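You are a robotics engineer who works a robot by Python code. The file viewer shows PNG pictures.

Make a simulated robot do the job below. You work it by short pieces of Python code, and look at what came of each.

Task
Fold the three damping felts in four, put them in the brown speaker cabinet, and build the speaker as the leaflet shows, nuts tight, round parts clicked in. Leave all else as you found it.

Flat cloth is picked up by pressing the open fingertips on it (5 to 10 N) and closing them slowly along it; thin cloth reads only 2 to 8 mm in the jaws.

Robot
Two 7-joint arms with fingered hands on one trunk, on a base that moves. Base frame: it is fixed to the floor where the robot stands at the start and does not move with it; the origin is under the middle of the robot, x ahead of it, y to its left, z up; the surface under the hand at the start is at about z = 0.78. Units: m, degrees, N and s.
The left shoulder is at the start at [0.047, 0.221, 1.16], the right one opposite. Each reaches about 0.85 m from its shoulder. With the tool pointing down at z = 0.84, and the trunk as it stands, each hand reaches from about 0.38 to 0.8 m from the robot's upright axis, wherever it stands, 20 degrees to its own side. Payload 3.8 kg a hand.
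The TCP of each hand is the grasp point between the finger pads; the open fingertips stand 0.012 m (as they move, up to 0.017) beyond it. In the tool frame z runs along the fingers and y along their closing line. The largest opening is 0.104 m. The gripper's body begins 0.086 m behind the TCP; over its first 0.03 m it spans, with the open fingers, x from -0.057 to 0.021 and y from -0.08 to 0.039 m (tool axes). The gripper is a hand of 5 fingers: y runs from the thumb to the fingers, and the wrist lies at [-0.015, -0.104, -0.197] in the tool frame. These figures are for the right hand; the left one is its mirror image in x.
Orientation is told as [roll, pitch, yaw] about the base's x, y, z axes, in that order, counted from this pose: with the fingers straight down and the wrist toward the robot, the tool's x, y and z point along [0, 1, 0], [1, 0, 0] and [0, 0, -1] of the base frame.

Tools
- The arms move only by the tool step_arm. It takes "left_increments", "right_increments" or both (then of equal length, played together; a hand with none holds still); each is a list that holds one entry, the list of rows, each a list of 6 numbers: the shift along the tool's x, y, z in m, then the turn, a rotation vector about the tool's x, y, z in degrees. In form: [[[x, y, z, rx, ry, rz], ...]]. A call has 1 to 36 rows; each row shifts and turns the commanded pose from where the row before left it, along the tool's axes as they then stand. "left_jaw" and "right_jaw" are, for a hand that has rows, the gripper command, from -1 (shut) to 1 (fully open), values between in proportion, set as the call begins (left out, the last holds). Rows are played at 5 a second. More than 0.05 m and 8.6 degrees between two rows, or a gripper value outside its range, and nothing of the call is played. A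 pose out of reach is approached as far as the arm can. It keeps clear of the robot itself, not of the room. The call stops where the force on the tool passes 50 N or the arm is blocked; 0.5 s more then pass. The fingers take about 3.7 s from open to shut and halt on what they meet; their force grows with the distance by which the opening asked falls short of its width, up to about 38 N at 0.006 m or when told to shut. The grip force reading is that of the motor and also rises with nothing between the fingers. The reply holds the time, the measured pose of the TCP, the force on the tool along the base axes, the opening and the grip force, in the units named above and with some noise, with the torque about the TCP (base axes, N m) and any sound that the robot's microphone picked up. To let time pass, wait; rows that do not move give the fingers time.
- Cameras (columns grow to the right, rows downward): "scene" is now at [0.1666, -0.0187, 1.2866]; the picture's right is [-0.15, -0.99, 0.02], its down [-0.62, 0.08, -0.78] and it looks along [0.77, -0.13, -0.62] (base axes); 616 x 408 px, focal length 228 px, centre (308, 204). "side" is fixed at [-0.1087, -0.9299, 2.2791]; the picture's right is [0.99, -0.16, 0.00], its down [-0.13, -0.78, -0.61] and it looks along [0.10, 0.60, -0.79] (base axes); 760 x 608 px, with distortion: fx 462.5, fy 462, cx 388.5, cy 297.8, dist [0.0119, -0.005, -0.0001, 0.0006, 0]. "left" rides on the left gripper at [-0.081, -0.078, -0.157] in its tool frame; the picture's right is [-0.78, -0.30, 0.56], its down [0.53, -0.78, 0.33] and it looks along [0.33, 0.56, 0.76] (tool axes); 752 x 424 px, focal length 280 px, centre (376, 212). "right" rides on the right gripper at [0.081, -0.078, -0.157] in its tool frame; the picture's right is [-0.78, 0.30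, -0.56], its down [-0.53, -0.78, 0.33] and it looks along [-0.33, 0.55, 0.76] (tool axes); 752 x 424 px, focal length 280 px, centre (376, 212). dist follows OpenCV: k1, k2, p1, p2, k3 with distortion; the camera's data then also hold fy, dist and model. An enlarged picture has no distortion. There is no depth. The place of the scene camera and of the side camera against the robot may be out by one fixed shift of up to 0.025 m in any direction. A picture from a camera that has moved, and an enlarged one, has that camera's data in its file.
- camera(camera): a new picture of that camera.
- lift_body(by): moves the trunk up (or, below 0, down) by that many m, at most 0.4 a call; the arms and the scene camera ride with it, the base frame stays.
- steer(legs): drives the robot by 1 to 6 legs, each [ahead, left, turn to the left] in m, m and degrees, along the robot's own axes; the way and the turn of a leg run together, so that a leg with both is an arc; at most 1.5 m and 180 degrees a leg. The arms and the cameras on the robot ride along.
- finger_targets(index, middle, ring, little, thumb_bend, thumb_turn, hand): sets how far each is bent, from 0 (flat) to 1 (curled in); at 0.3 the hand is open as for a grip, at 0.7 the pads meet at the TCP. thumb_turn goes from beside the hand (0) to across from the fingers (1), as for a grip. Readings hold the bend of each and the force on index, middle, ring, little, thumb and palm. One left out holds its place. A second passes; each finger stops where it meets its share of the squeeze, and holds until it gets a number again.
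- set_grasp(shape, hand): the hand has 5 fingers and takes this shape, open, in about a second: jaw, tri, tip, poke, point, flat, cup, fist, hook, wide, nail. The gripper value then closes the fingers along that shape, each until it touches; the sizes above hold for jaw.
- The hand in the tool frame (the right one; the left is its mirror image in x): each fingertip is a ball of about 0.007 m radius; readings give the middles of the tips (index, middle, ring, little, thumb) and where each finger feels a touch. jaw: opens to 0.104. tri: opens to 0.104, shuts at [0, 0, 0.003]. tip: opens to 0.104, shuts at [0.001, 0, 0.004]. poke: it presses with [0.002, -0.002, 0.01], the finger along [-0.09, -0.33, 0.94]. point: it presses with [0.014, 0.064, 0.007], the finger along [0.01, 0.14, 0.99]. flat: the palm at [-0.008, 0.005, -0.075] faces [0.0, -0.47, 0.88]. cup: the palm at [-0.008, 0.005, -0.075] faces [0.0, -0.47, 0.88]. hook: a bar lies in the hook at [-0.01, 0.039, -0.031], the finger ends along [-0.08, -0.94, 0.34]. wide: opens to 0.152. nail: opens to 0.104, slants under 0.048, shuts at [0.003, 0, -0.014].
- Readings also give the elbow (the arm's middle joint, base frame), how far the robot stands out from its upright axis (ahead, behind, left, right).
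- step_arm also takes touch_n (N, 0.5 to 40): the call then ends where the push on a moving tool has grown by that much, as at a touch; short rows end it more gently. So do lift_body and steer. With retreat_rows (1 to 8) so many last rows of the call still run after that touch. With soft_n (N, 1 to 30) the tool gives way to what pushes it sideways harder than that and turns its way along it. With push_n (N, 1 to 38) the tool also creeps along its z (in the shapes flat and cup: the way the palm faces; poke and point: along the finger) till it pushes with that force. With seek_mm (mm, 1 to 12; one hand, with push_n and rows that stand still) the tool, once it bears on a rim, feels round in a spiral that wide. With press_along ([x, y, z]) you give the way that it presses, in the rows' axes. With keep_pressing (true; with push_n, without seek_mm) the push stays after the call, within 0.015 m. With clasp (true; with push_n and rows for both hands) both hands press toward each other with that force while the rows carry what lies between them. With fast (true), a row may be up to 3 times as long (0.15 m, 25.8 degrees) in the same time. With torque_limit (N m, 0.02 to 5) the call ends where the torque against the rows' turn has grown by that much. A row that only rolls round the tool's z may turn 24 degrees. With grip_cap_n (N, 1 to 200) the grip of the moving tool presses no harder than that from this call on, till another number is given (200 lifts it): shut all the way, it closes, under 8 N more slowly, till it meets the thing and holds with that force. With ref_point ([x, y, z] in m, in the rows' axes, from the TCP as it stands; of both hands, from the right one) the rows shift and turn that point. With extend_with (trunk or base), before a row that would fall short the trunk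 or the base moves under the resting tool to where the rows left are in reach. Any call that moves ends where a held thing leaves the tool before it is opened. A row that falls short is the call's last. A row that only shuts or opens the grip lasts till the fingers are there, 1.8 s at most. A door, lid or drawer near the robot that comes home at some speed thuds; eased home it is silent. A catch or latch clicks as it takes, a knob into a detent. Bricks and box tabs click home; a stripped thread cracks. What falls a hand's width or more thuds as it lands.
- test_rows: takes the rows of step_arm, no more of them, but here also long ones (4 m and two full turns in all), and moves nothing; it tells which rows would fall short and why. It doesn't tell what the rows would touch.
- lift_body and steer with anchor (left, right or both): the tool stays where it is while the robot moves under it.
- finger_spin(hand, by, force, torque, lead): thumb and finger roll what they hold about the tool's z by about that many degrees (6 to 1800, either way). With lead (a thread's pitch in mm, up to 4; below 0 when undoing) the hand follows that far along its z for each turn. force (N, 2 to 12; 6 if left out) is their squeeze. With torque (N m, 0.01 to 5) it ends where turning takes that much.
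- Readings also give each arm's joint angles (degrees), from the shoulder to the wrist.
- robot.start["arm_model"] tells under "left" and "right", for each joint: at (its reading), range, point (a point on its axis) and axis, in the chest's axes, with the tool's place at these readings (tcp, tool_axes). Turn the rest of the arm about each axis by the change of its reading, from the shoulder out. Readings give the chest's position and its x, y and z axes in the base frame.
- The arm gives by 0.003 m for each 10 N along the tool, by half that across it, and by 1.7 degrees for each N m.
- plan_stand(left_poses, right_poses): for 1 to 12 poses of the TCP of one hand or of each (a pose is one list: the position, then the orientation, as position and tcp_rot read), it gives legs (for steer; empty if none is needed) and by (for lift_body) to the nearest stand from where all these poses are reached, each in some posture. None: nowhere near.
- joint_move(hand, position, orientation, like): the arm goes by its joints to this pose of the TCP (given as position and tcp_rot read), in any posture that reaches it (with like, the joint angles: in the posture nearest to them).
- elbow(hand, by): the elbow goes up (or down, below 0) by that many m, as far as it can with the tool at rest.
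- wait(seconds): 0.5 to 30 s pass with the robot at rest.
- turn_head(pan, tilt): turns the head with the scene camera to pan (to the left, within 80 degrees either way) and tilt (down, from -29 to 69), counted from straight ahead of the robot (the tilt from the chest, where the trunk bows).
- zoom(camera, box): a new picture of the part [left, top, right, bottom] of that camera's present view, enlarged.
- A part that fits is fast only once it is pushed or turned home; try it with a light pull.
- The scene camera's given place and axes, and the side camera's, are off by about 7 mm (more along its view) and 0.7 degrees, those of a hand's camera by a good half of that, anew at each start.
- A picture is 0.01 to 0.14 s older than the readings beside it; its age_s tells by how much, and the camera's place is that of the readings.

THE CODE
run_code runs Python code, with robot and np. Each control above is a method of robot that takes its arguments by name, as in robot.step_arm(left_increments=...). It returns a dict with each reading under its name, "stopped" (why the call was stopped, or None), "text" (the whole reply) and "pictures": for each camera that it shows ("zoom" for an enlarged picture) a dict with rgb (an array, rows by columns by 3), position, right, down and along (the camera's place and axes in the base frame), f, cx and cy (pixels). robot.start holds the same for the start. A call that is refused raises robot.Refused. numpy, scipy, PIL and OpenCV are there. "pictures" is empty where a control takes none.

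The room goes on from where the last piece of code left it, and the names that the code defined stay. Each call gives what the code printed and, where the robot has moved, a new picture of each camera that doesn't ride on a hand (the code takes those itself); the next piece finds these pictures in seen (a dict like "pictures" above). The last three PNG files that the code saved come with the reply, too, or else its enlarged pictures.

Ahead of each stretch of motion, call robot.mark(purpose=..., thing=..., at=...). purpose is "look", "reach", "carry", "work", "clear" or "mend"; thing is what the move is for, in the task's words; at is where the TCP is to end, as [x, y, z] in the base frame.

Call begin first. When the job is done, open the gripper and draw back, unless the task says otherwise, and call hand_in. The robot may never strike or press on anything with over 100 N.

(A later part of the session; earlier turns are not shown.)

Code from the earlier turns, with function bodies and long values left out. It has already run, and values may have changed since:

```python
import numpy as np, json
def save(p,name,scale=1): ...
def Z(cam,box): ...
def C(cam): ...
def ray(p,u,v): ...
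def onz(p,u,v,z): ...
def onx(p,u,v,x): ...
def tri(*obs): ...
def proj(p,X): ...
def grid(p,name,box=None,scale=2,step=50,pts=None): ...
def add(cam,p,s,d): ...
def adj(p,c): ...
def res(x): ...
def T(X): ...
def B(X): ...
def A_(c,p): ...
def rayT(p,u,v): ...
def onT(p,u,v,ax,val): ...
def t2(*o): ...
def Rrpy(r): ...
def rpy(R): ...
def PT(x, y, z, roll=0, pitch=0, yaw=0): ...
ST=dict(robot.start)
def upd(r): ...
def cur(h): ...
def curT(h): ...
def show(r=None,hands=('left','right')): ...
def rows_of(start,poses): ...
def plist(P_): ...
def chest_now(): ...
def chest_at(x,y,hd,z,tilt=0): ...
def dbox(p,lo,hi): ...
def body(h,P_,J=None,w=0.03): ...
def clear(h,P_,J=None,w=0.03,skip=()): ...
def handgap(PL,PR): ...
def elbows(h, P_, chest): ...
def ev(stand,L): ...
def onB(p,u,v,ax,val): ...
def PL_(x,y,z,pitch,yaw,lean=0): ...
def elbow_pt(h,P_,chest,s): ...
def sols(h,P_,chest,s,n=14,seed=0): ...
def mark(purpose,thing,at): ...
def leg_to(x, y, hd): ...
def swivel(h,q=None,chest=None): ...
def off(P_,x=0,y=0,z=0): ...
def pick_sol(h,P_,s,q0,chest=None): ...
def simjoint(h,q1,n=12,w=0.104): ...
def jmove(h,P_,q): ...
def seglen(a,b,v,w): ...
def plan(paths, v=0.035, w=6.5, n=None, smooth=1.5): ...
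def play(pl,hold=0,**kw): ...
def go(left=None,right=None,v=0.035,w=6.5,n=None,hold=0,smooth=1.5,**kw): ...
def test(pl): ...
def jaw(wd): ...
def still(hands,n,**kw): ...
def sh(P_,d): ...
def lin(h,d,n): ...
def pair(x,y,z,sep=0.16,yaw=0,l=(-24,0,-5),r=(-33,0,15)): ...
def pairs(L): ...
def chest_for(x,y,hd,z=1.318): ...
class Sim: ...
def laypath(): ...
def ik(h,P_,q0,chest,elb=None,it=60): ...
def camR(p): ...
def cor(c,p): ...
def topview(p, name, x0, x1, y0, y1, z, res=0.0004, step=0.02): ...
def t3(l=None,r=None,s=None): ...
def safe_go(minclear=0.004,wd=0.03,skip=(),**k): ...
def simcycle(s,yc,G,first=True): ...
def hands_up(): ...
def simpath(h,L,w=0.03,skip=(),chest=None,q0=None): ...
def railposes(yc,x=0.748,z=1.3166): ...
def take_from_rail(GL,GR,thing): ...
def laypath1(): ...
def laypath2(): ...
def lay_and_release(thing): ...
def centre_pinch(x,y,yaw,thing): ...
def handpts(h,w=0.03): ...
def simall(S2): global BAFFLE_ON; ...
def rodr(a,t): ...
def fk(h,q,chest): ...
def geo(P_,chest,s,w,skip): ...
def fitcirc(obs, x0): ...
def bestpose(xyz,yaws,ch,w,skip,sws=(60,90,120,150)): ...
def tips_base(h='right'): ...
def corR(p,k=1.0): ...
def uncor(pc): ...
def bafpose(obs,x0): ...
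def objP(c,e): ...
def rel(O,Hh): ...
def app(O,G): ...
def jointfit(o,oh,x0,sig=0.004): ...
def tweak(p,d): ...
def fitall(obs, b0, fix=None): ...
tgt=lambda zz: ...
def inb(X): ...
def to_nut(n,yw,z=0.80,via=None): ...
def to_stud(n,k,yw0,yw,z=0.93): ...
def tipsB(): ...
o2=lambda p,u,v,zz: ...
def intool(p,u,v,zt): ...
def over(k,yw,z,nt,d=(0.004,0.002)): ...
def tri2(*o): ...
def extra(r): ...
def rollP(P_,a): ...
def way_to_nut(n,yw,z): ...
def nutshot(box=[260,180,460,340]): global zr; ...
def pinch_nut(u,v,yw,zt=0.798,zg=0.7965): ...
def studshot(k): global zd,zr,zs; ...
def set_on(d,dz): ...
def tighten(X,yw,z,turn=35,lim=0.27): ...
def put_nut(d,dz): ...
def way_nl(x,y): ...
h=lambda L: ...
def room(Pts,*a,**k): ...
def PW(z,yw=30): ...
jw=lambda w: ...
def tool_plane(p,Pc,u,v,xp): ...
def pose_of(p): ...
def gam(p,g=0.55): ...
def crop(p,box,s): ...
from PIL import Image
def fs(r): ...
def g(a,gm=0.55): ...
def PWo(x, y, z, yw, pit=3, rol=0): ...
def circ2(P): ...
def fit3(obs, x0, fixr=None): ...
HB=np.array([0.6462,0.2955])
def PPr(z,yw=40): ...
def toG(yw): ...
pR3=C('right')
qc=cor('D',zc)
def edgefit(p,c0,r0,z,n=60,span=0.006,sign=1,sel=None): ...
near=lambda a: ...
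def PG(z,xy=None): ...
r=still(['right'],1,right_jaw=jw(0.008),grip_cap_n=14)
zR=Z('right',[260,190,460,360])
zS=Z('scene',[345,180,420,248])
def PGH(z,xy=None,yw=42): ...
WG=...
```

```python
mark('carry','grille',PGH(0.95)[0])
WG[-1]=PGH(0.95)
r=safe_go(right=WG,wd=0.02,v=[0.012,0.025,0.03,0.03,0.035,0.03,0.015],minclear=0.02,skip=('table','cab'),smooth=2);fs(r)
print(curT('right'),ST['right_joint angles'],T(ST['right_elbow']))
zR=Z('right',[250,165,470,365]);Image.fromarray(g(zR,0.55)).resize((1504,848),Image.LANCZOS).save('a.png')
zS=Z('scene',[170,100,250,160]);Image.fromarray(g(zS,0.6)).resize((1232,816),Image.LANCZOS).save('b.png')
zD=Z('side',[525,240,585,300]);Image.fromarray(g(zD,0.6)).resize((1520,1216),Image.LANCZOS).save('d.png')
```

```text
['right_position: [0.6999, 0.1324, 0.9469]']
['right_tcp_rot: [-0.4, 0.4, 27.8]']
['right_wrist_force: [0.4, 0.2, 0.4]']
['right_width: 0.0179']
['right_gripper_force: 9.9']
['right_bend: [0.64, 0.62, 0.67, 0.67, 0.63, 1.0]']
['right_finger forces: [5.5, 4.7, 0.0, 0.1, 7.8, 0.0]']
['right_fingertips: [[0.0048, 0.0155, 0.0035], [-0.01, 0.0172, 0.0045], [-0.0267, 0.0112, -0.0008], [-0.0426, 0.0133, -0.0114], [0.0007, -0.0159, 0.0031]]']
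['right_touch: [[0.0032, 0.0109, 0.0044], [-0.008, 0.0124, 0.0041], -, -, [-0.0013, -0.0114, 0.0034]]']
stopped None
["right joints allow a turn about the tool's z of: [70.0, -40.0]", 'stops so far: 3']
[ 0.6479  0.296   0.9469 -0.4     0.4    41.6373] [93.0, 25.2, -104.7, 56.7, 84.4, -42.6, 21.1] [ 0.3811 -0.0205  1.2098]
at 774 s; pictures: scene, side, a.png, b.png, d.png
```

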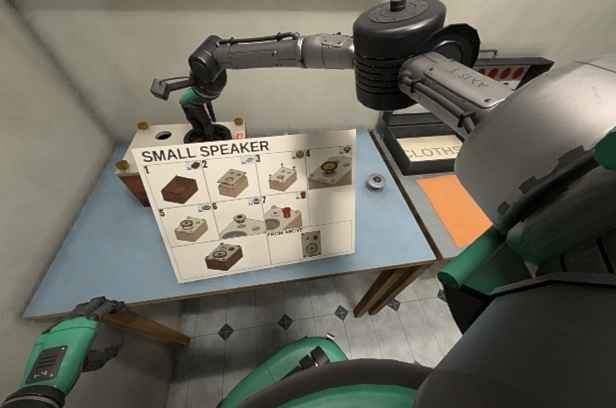

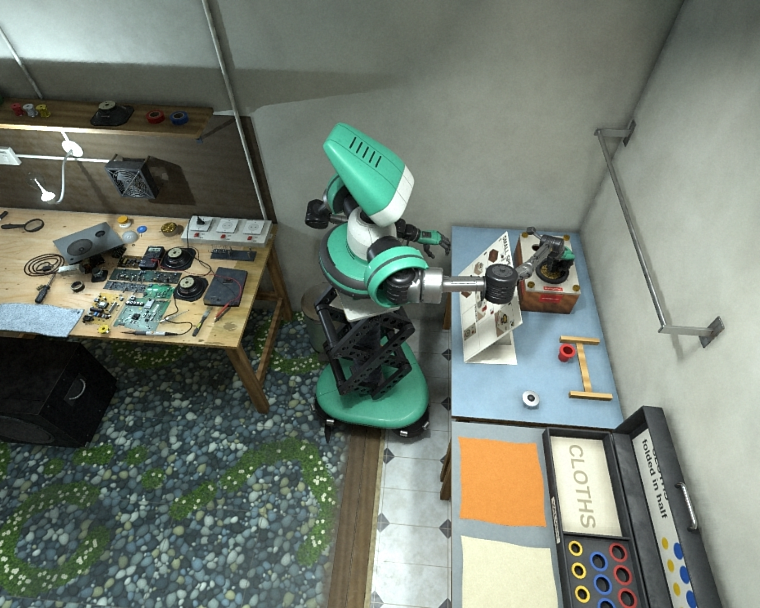

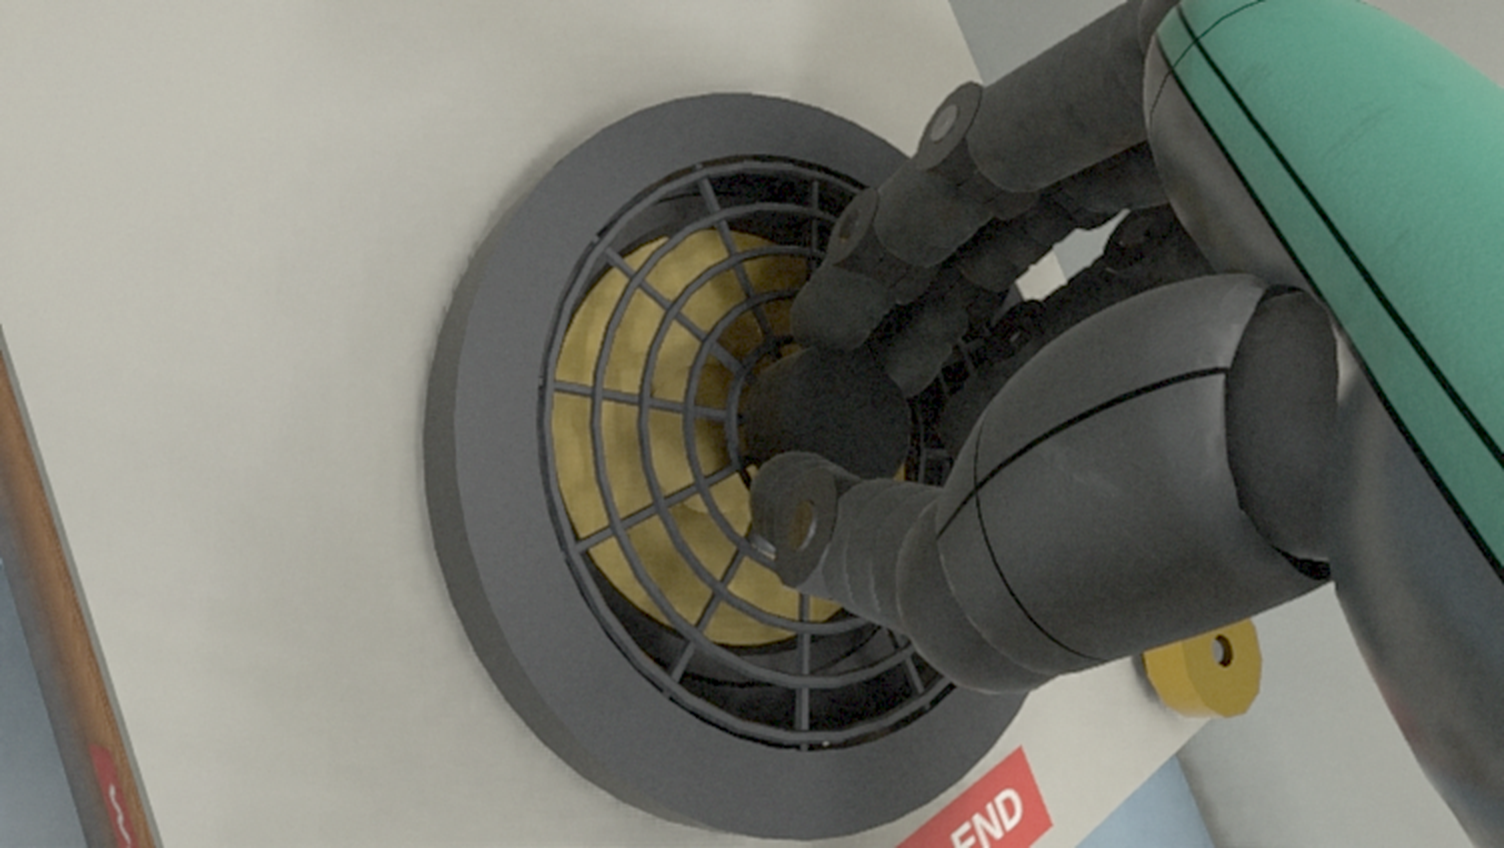

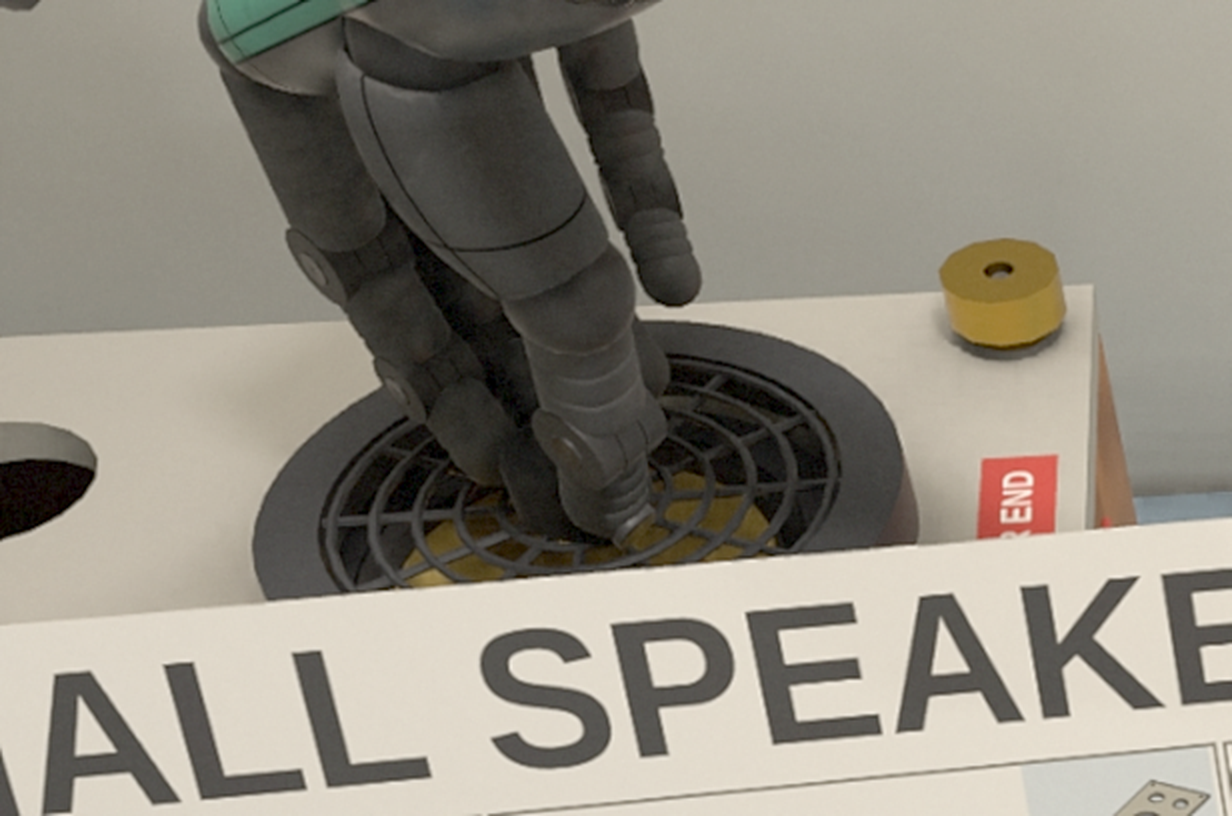

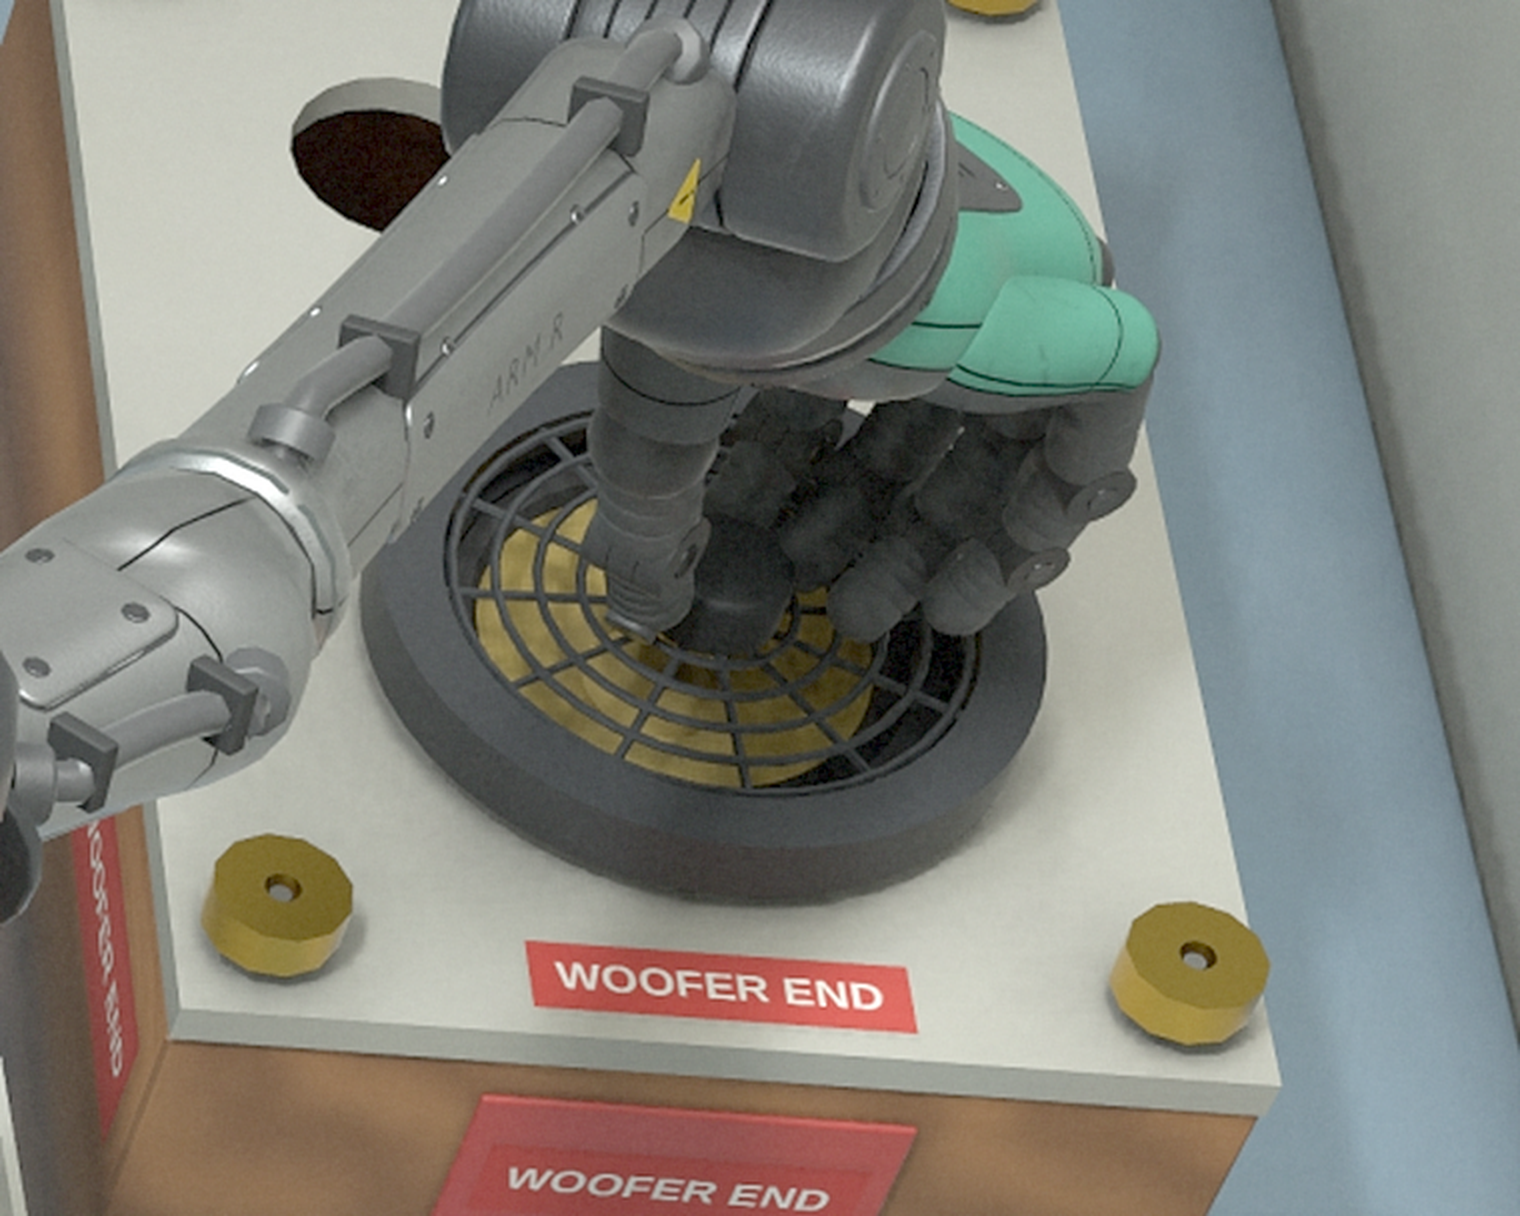

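```python
qR=corR(zR);qD=cor('D',zD);qS=cor('S',zS)
rR=[(730,93),(640,108),(560,162),(495,250),(462,350),(455,450),(475,565),(530,685),(610,775),(720,830),(810,838),(900,818),(975,765),(1028,700),(820,107),(900,152)]
gf,e=fit3([(qR,rR,0)],[0.646,0.296,0.936,0,0,0.0615],{0:0.0615});print('grille (hand)',gf,e)
yR=[(700,229),(650,240),(600,280),(567,340),(553,410),(556,480),(580,550),(620,600),(680,636),(740,646),(800,635),(838,608),(760,238)]
for z in (0.915,0.917,0.919): print('yellow',z,circ2([o2(qR,u,v,z) for u,v in yR]))
# reference: same yellow edge with the woofer's dark ring, earlier picture
q3=corR(pR3)
y3=[(680,451),(640,462),(612,495),(603,540),(613,585),(645,620),(690,634),(735,622),(760,585),(765,540),(750,495),(720,462)]
d3=[(675,414),(620,428),(580,470),(560,540),(575,610),(620,660),(680,679),(760,460),(790,505),(796,550),(785,610),(725,425)]
for z in (0.915,0.917,0.919): print('ref yellow',z,circ2([o2(q3,u,v,z) for u,v in y3]))
print('ref rim',circ2([o2(q3,u,v,0.919) for u,v in d3]))
rD=[(560,362),(375,560),(385,620),(430,700),(520,775),(640,830),(780,848),(900,828),(990,775),(1040,700),(1044,640),(1035,595)]
print('grille (side)',fit3([(qD,rD,0)],[0.644,0.29,0.943,0,0,0.0615],{0:0.0615}))
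for z in (0.941,0.9435,0.946): print(z,circ2([o2(qD,u,v,z) for u,v in rD]))
rS=[(400,385),(320,430),(268,490),(253,545),(262,590),(660,321),(740,328),(820,355),(880,400),(903,455),(890,515),(868,548)]
print('scene',[circ2([o2(qS,u,v,z) for u,v in rS]) for z in(0.936,0.939,0.942)],'nut fr',[np.round(o2(qS,999,268,z),4) for z in (0.930,0.933,0.936)])
print('nut fr hand',np.round(o2(qR,1222,651,0.93),4),'side',np.round(o2(qD,1197,955,0.9375),4),np.round(o2(qD,283,887,0.9375),4))
```

```text
grille (hand) [ 0.65    0.2933  0.9355  0.0151 -0.0003  0.0615] 0.00025
yellow 0.915 [0.6502 0.2975 0.0376 0.0005]
yellow 0.917 [0.6489 0.2976 0.0372 0.0005]
yellow 0.919 [0.6477 0.2977 0.0368 0.0005]
ref yellow 0.915 [0.65   0.2969 0.0382 0.0005]
ref yellow 0.917 [0.6489 0.297  0.0378 0.0005]
ref yellow 0.919 [0.6478 0.2971 0.0374 0.0005]
ref rim [0.6486 0.2975 0.0538 0.0007]
grille (side) (array([ 0.6471,  0.2918,  0.934 , -0.013 , -0.012 ,  0.0615]), 0.00024)
0.941 [0.6441 0.2851 0.0615 0.0003]
0.9435 [0.6431 0.2829 0.0614 0.0003]
0.946 [0.6422 0.2806 0.0613 0.0003]
scene [array([0.6474, 0.2891, 0.0613, 0.0008]), array([0.6431, 0.2878, 0.0608, 0.0008]), array([0.6387, 0.2864, 0.0603, 0.0008])] nut fr [array([0.731, 0.212, 0.93 ]), array([0.726 , 0.2113, 0.933 ]), array([0.7211, 0.2106, 0.936 ])]
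nut fr hand [0.7292 0.2161 0.93  ] side [0.7228 0.2075 0.9375] [0.5591 0.2104 0.9375]
at 774 s; pictures: none, as the robot has not moved
```

```python
c=curT('right');gx=np.array([c[0]-0.0012,c[1]+0.0048])
def PGx(z): return PT(*gx,z,0,0,c[5])
mark('carry','grille',PGx(0.938)[0])
r=go(right=[PGx(0.946)],n=2);assert not r['stopped']
r=go(right=[PGx(0.934)],v=0.003,touch_n=3);fs(r);print(curT('right'))
zR=Z('right',[250,165,470,365]);Image.fromarray(g(zR,0.55)).resize((1504,848),Image.LANCZOS).save('a.png')
zD=Z('side',[525,240,585,300]);Image.fromarray(g(zD,0.6)).resize((1520,1216),Image.LANCZOS).save('d.png')
```

```text
['right_position: [0.6987, 0.1372, 0.9441]']
['right_tcp_rot: [-0.1, -0.1, 27.8]']
['right_wrist_force: [-2.0, -0.9, 0.6]']
['right_width: 0.0179']
['right_gripper_force: 14.4']
['right_bend: [0.65, 0.63, 0.67, 0.67, 0.63, 1.0]']
['right_finger forces: [5.3, 4.8, 0.0, 0.1, 12.3, 0.1]']
['right_fingertips: [[0.0049, 0.0154, 0.003], [-0.0101, 0.016, 0.0032], [-0.0267, 0.0112, -0.0008], [-0.0426, 0.0133, -0.0114], [0.0017, -0.0158, 0.0028]]']
['right_touch: [[0.0022, 0.0098, 0.003], [-0.0094, 0.0111, 0.0035], -, -, [0.0004, -0.012, 0.0027]]']
stopped stopped in row 4 (right hand): the force on the tool changed by as much as was asked; the commanded pose now lies on the row's line, as far along as the tool got
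["right joints allow a turn about the tool's z of: [70.0, -40.0]", 'stops so far: 3', "stopped in row 4 (right hand): the force on the tool changed by as much as was asked; the commanded pose now lies on the row's line, as far along as the tool got"]
[ 0.6456  0.3003  0.9441 -0.1    -0.1    41.6373]
at 776 s; pictures: scene, side, a.png, d.png
```

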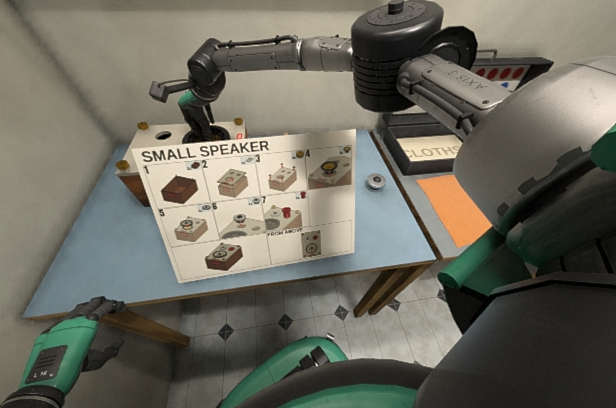

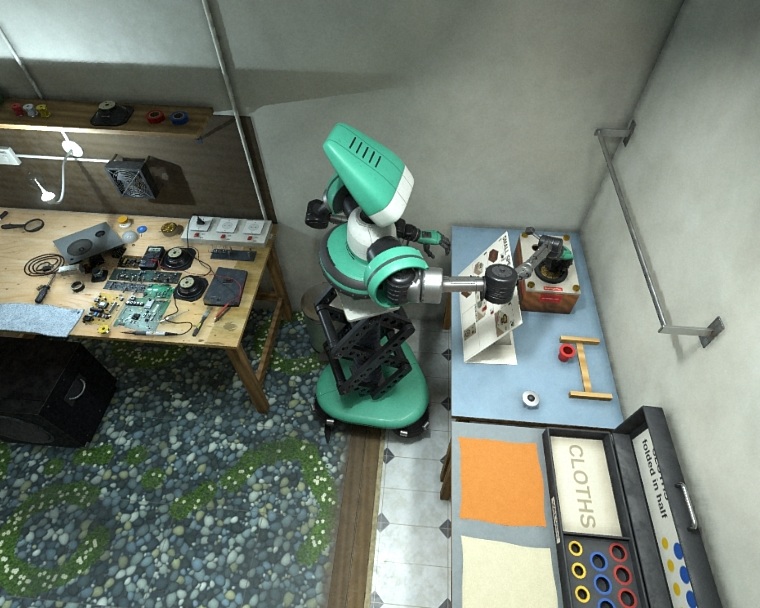

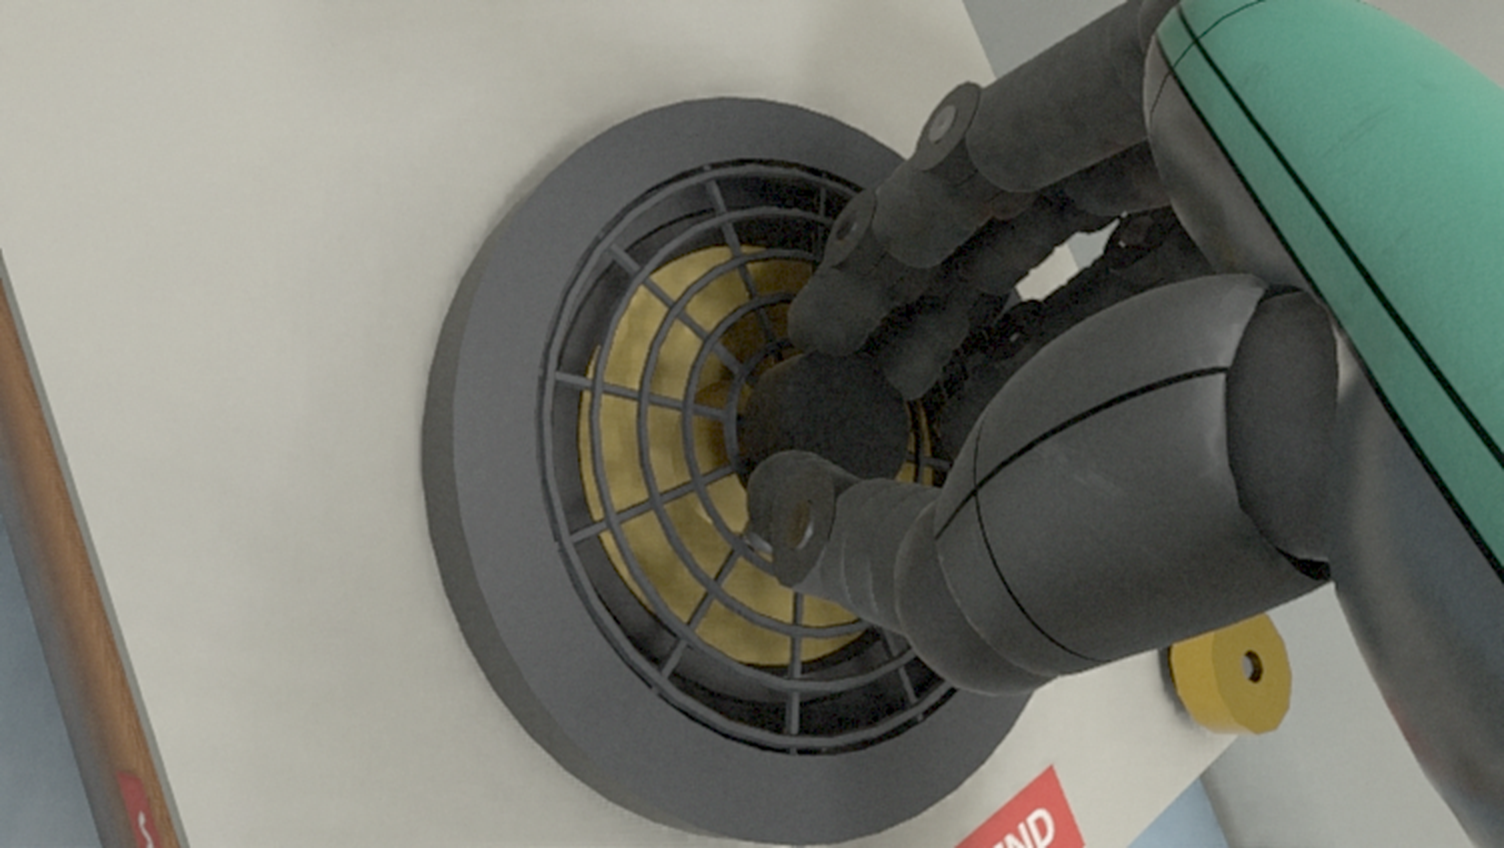

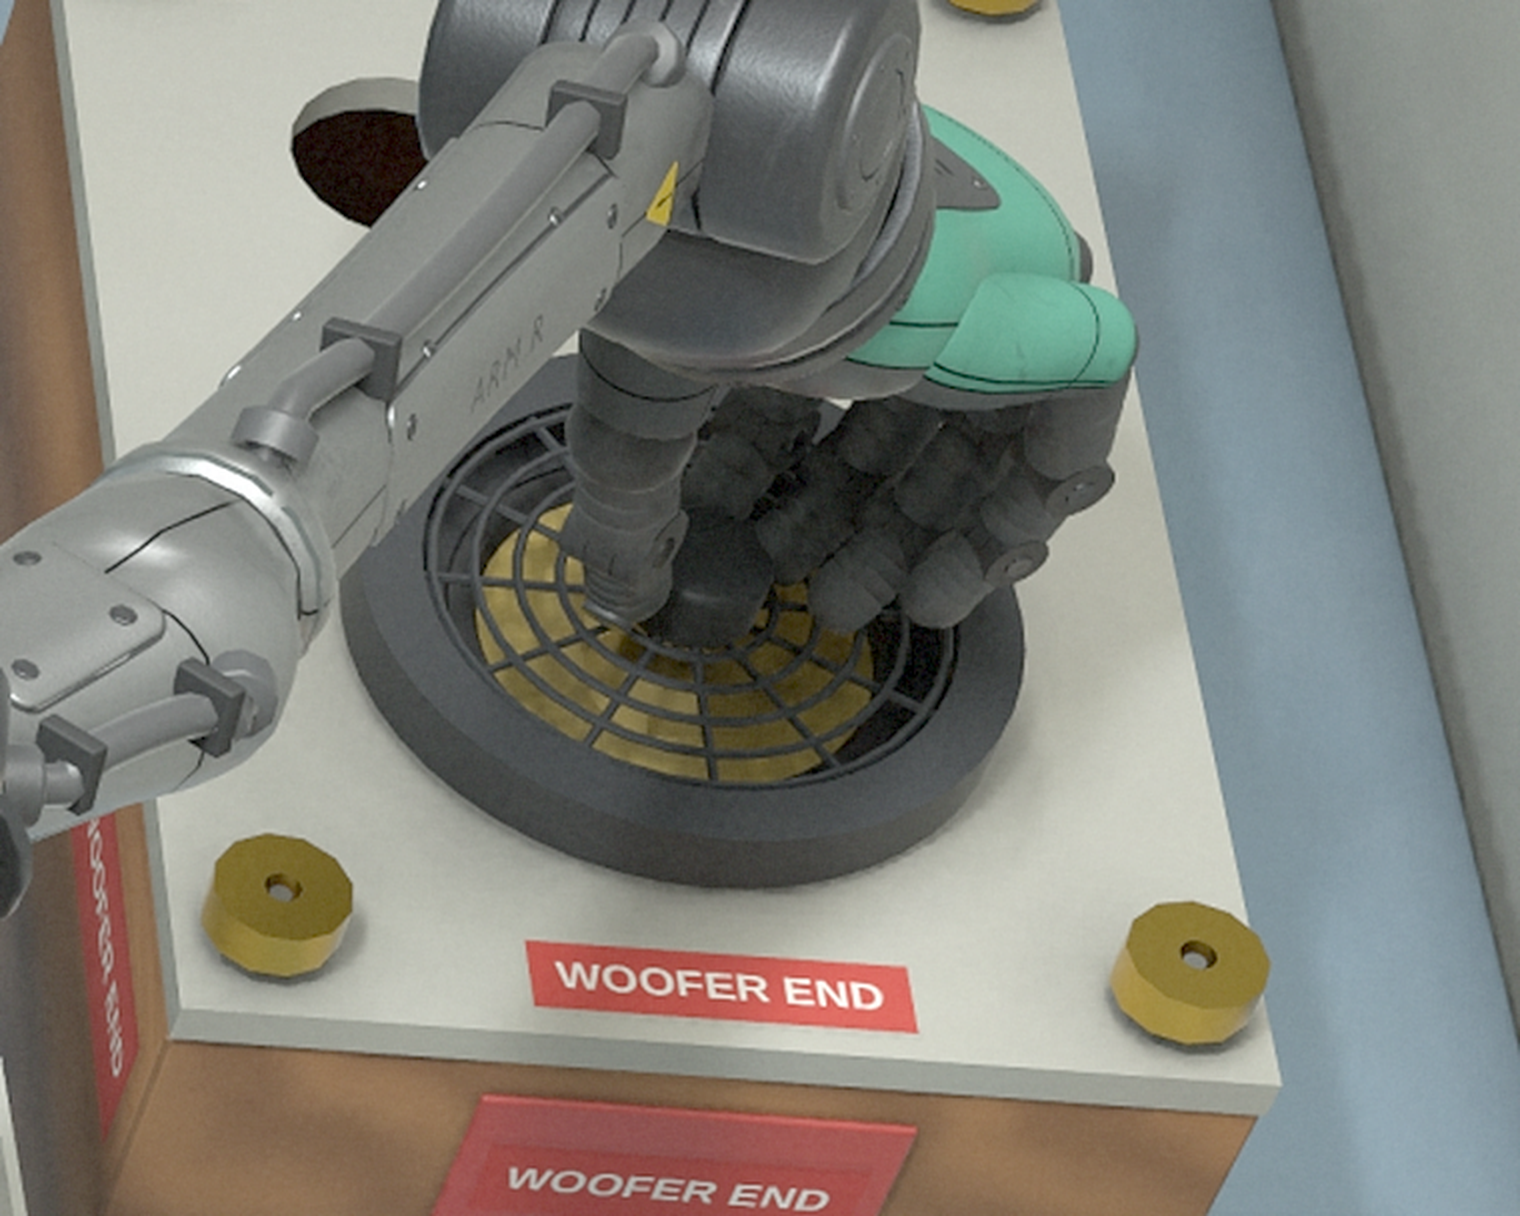

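```python
qR=corR(zR);qD=cor('D',zD)
rR=[(730,97),(640,112),(560,164),(495,250),(461,350),(454,450),(474,565),(528,685),(610,780),(720,835),(810,843),(900,823),(975,772),(1034,695),(820,110),(900,152)]
print('grille (hand)',fit3([(qR,rR,0)],[0.646,0.296,0.936,0,0,0.0615],{0:0.0615}))
yR=[(730,245),(680,257),(640,285),(594,352),(580,420),(582,490),(605,555),(645,608),(700,648),(760,664),(820,657),(862,632),(932,445)]
for z in (0.917,0.919,0.921): print('yellow',z,circ2([o2(qR,u,v,z) for u,v in yR]))
rD=[(545,358),(352,560),(362,612),(410,692),(500,767),(620,822),(760,840),(880,820),(968,768),(1019,695),(1023,635),(1012,588)]
for z in (0.937,0.939,0.941): print('side top',z,circ2([o2(qD,u,v,z) for u,v in rD]))
bD=[(341,600),(352,670),(400,750),(490,825),(610,874),(740,888),(850,872),(930,832)]
for z in (0.9225,0.9265,0.9285): print('side bottom',z,circ2([o2(qD,u,v,z) for u,v in bD]))
yD=[(570,502),(520,525),(485,565),(476,610),(492,672),(545,725),(620,765),(700,781),(780,778),(840,750),(870,700),(872,660)]
for z in (0.9245,0.9265): print('side yellow',z,circ2([o2(qD,u,v,z) for u,v in yD]))
print('ref yellow',[circ2([o2(qc,u,v,z) for u,v in [(637,605),(655,562),(700,537),(750,532),(810,545),(865,578),(897,625),(900,670),(870,712),(805,727),(740,716),(680,682),(648,645)]]) for z in(0.9245,0.9265)])
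```

```text
grille (hand) (array([ 0.6472,  0.2973,  0.9329,  0.0055, -0.0053,  0.0615]), 0.00018)
yellow 0.917 [0.6488 0.2977 0.0372 0.0002]
yellow 0.919 [0.6475 0.2978 0.0368 0.0002]
yellow 0.921 [0.6462 0.298  0.0364 0.0002]
side top 0.937 [0.642  0.2901 0.0615 0.0003]
side top 0.939 [0.6412 0.2883 0.0614 0.0003]
side top 0.941 [0.6404 0.2864 0.0614 0.0003]
side bottom 0.9225 [0.6417 0.289  0.0602 0.0004]
side bottom 0.9265 [0.6402 0.2853 0.06   0.0004]
side bottom 0.9285 [0.6394 0.2835 0.0599 0.0004]
side yellow 0.9245 [0.6434 0.2898 0.0367 0.0005]
side yellow 0.9265 [0.6426 0.288  0.0367 0.0005]
ref yellow [array([0.6433, 0.2892, 0.0367, 0.0005]), array([0.6425, 0.2873, 0.0366, 0.0005])]
at 776 s; pictures: none, as the robot has not moved
```

```python
mark('work','grille',PGx(0.94)[0])
r=still(['right'],8,push_n=25);fs(r);print(curT('right'))
zD2=Z('side',[525,240,585,300]);Image.fromarray(g(zD2,0.6)).resize((1520,1216),Image.LANCZOS).save('d.png')
zR=Z('right',[250,165,470,365]);Image.fromarray(g(zR,0.55)).resize((1504,848),Image.LANCZOS).save('a.png')
```

```text
['right_position: [0.6983, 0.1377, 0.9417]']
['right_tcp_rot: [0.1, -0.3, 27.7]']
['right_wrist_force: [-4.5, -4.6, 25.0]']
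['right_width: 0.0186']
['right_gripper_force: 14.1']
['right_bend: [0.66, 0.64, 0.67, 0.67, 0.62, 1.0]']
['right_finger forces: [5.0, 5.9, 0.0, 0.0, 33.6, 0.0]']
['right_fingertips: [[0.0051, 0.0145, 0.0032], [-0.0101, 0.016, 0.0032], [-0.0267, 0.0112, -0.0008], [-0.0426, 0.0133, -0.0114], [0.0001, -0.0169, 0.0023]]']
['right_touch: [[0.0034, 0.0102, 0.0037], [-0.009, 0.0115, 0.0048], -, -, [0.0018, -0.017, 0.0078]]']
stopped None
["right joints allow a turn about the tool's z of: [70.0, -40.0]", 'heard: snap', 'stops so far: 3']
[ 0.6451  0.3007  0.9417  0.1    -0.3    41.5373]
at 777 s; pictures: scene, side, d.png, a.png
```

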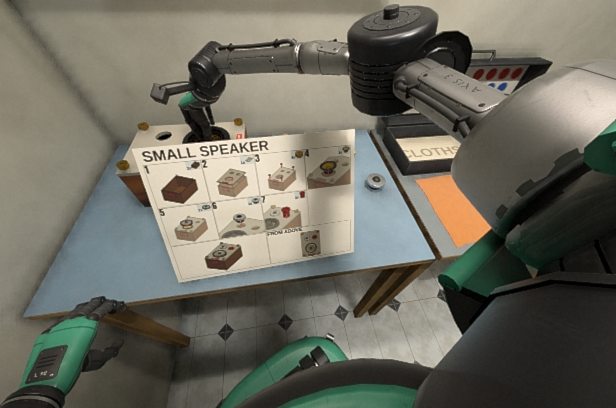

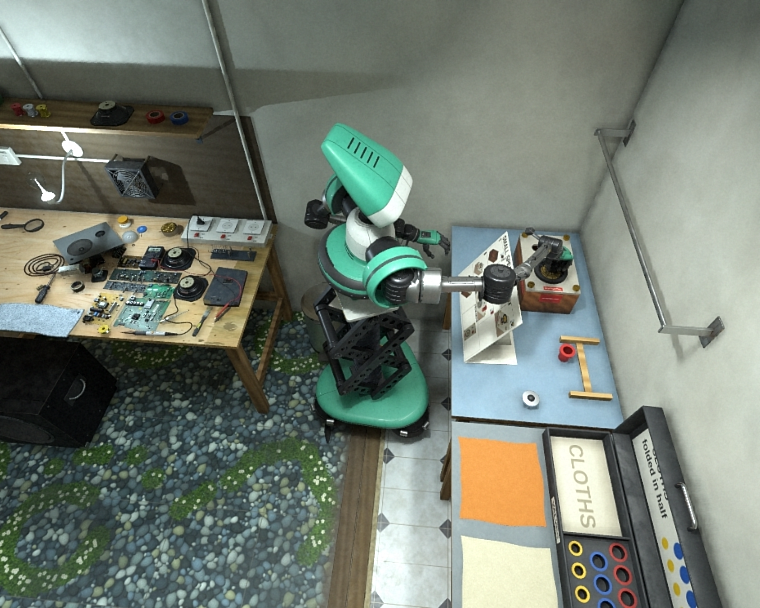

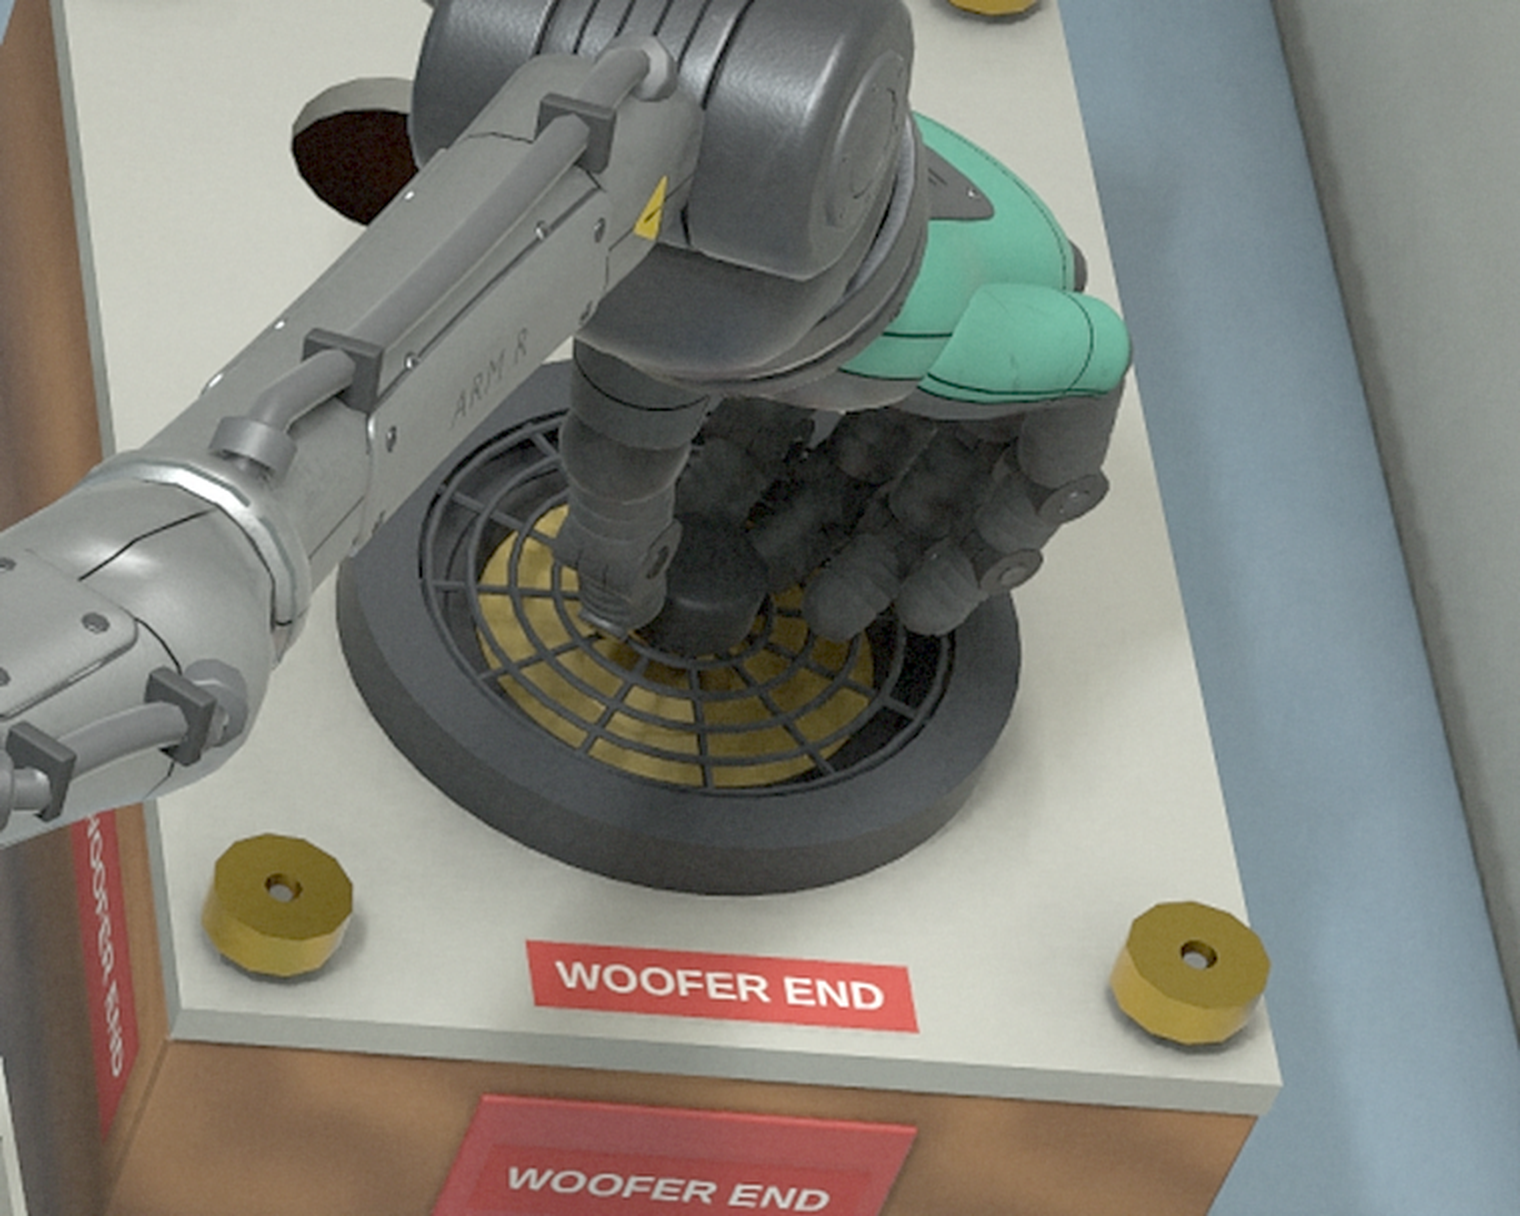

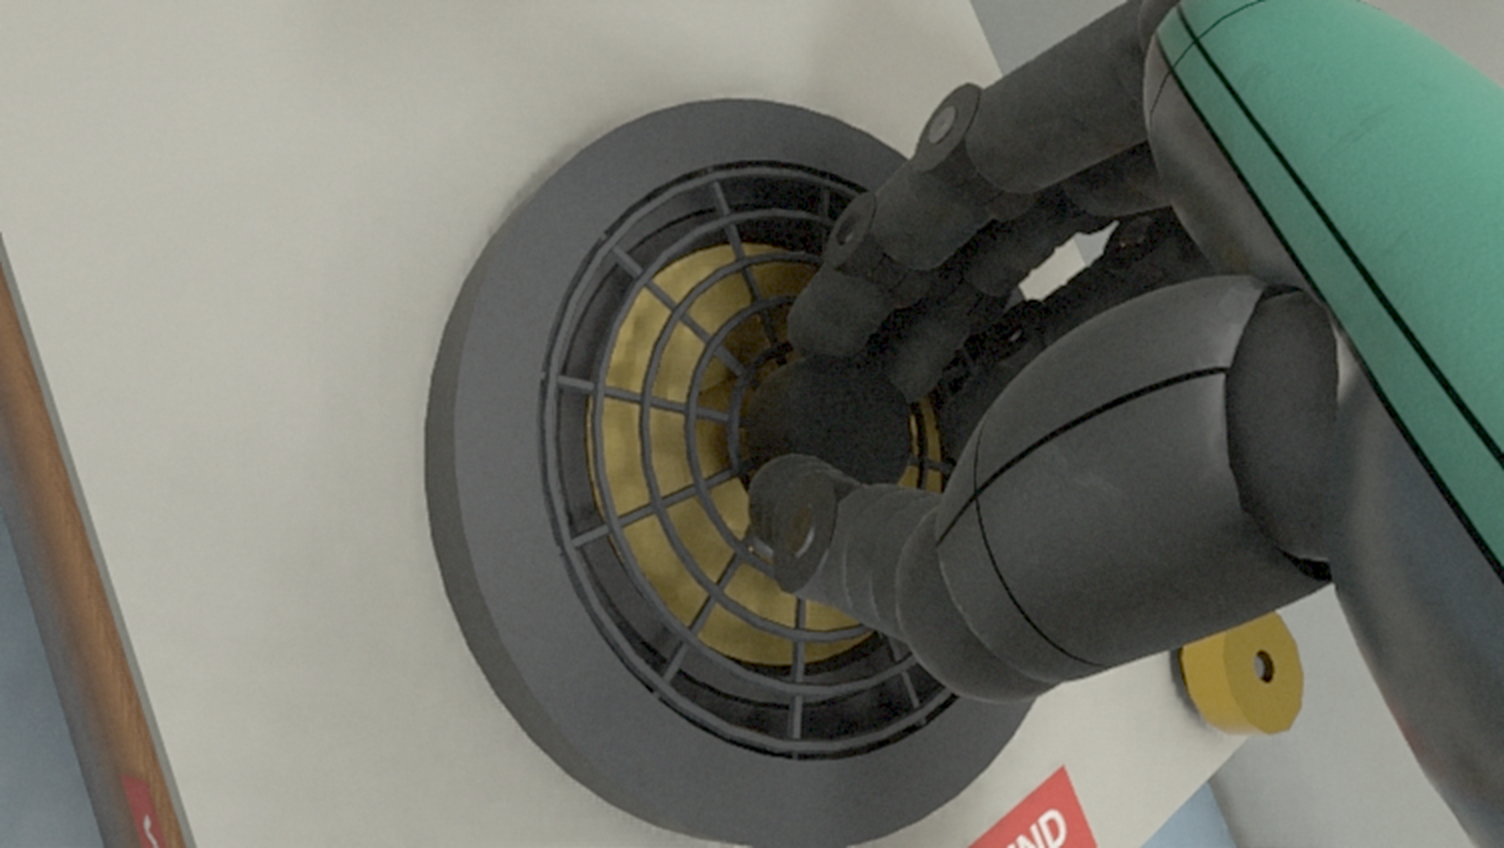

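```python
def rowsz(dz,n,hold=0,**kw):  # along the tool's z, from the commanded pose
    return upd(robot.step_arm(right_increments=[[[0,0,dz/n,0,0,0]]*n+[[0.]*6]*hold],**kw))
mark('work','grille',PGx(0.943)[0])
r=rowsz(-0.011,3);print(ST['right_wrist_force'],curT('right'));extra(r)
f0=ST['right_wrist_force'][2]
r=rowsz(-0.012,8,touch_n=max(f0,0)+6.5);fs(r);print(curT('right'))
zD3=Z('side',[525,240,585,300]);Image.fromarray(g(zD3,0.6)).resize((1520,1216),Image.LANCZOS).save('d.png')
```

```text
[-3.9, -1.4, 7.5] [ 0.6454  0.3007  0.9419 -0.1    -0.2    41.6373]
["right joints allow a turn about the tool's z of: [70.0, -40.0]", 'stops so far: 3']
['right_position: [0.6985, 0.1371, 0.9435]']
['right_tcp_rot: [-0.1, 0.2, 27.9]']
['right_wrist_force: [-3.3, 1.0, -8.3]']
['right_width: 0.0171']
['right_gripper_force: 13.7']
['right_bend: [0.65, 0.63, 0.67, 0.67, 0.63, 1.0]']
['right_finger forces: [5.4, 3.6, 0.0, 0.0, 10.9, 0.0]']
['right_fingertips: [[0.0051, 0.0145, 0.0032], [-0.0109, 0.0159, 0.0038], [-0.0267, 0.0112, -0.0008], [-0.0426, 0.0133, -0.0114], [0.0017, -0.017, 0.0026]]']
['right_touch: [[0.0018, 0.0111, 0.0037], [-0.0088, 0.0114, 0.0032], -, -, [-0.0004, -0.0128, 0.0029]]']
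stopped None
["right joints allow a turn about the tool's z of: [70.0, -40.0]", 'stops so far: 3']
[ 0.6454  0.3002  0.9435 -0.1     0.2    41.7373]
at 780 s; pictures: scene, side, d.png
```

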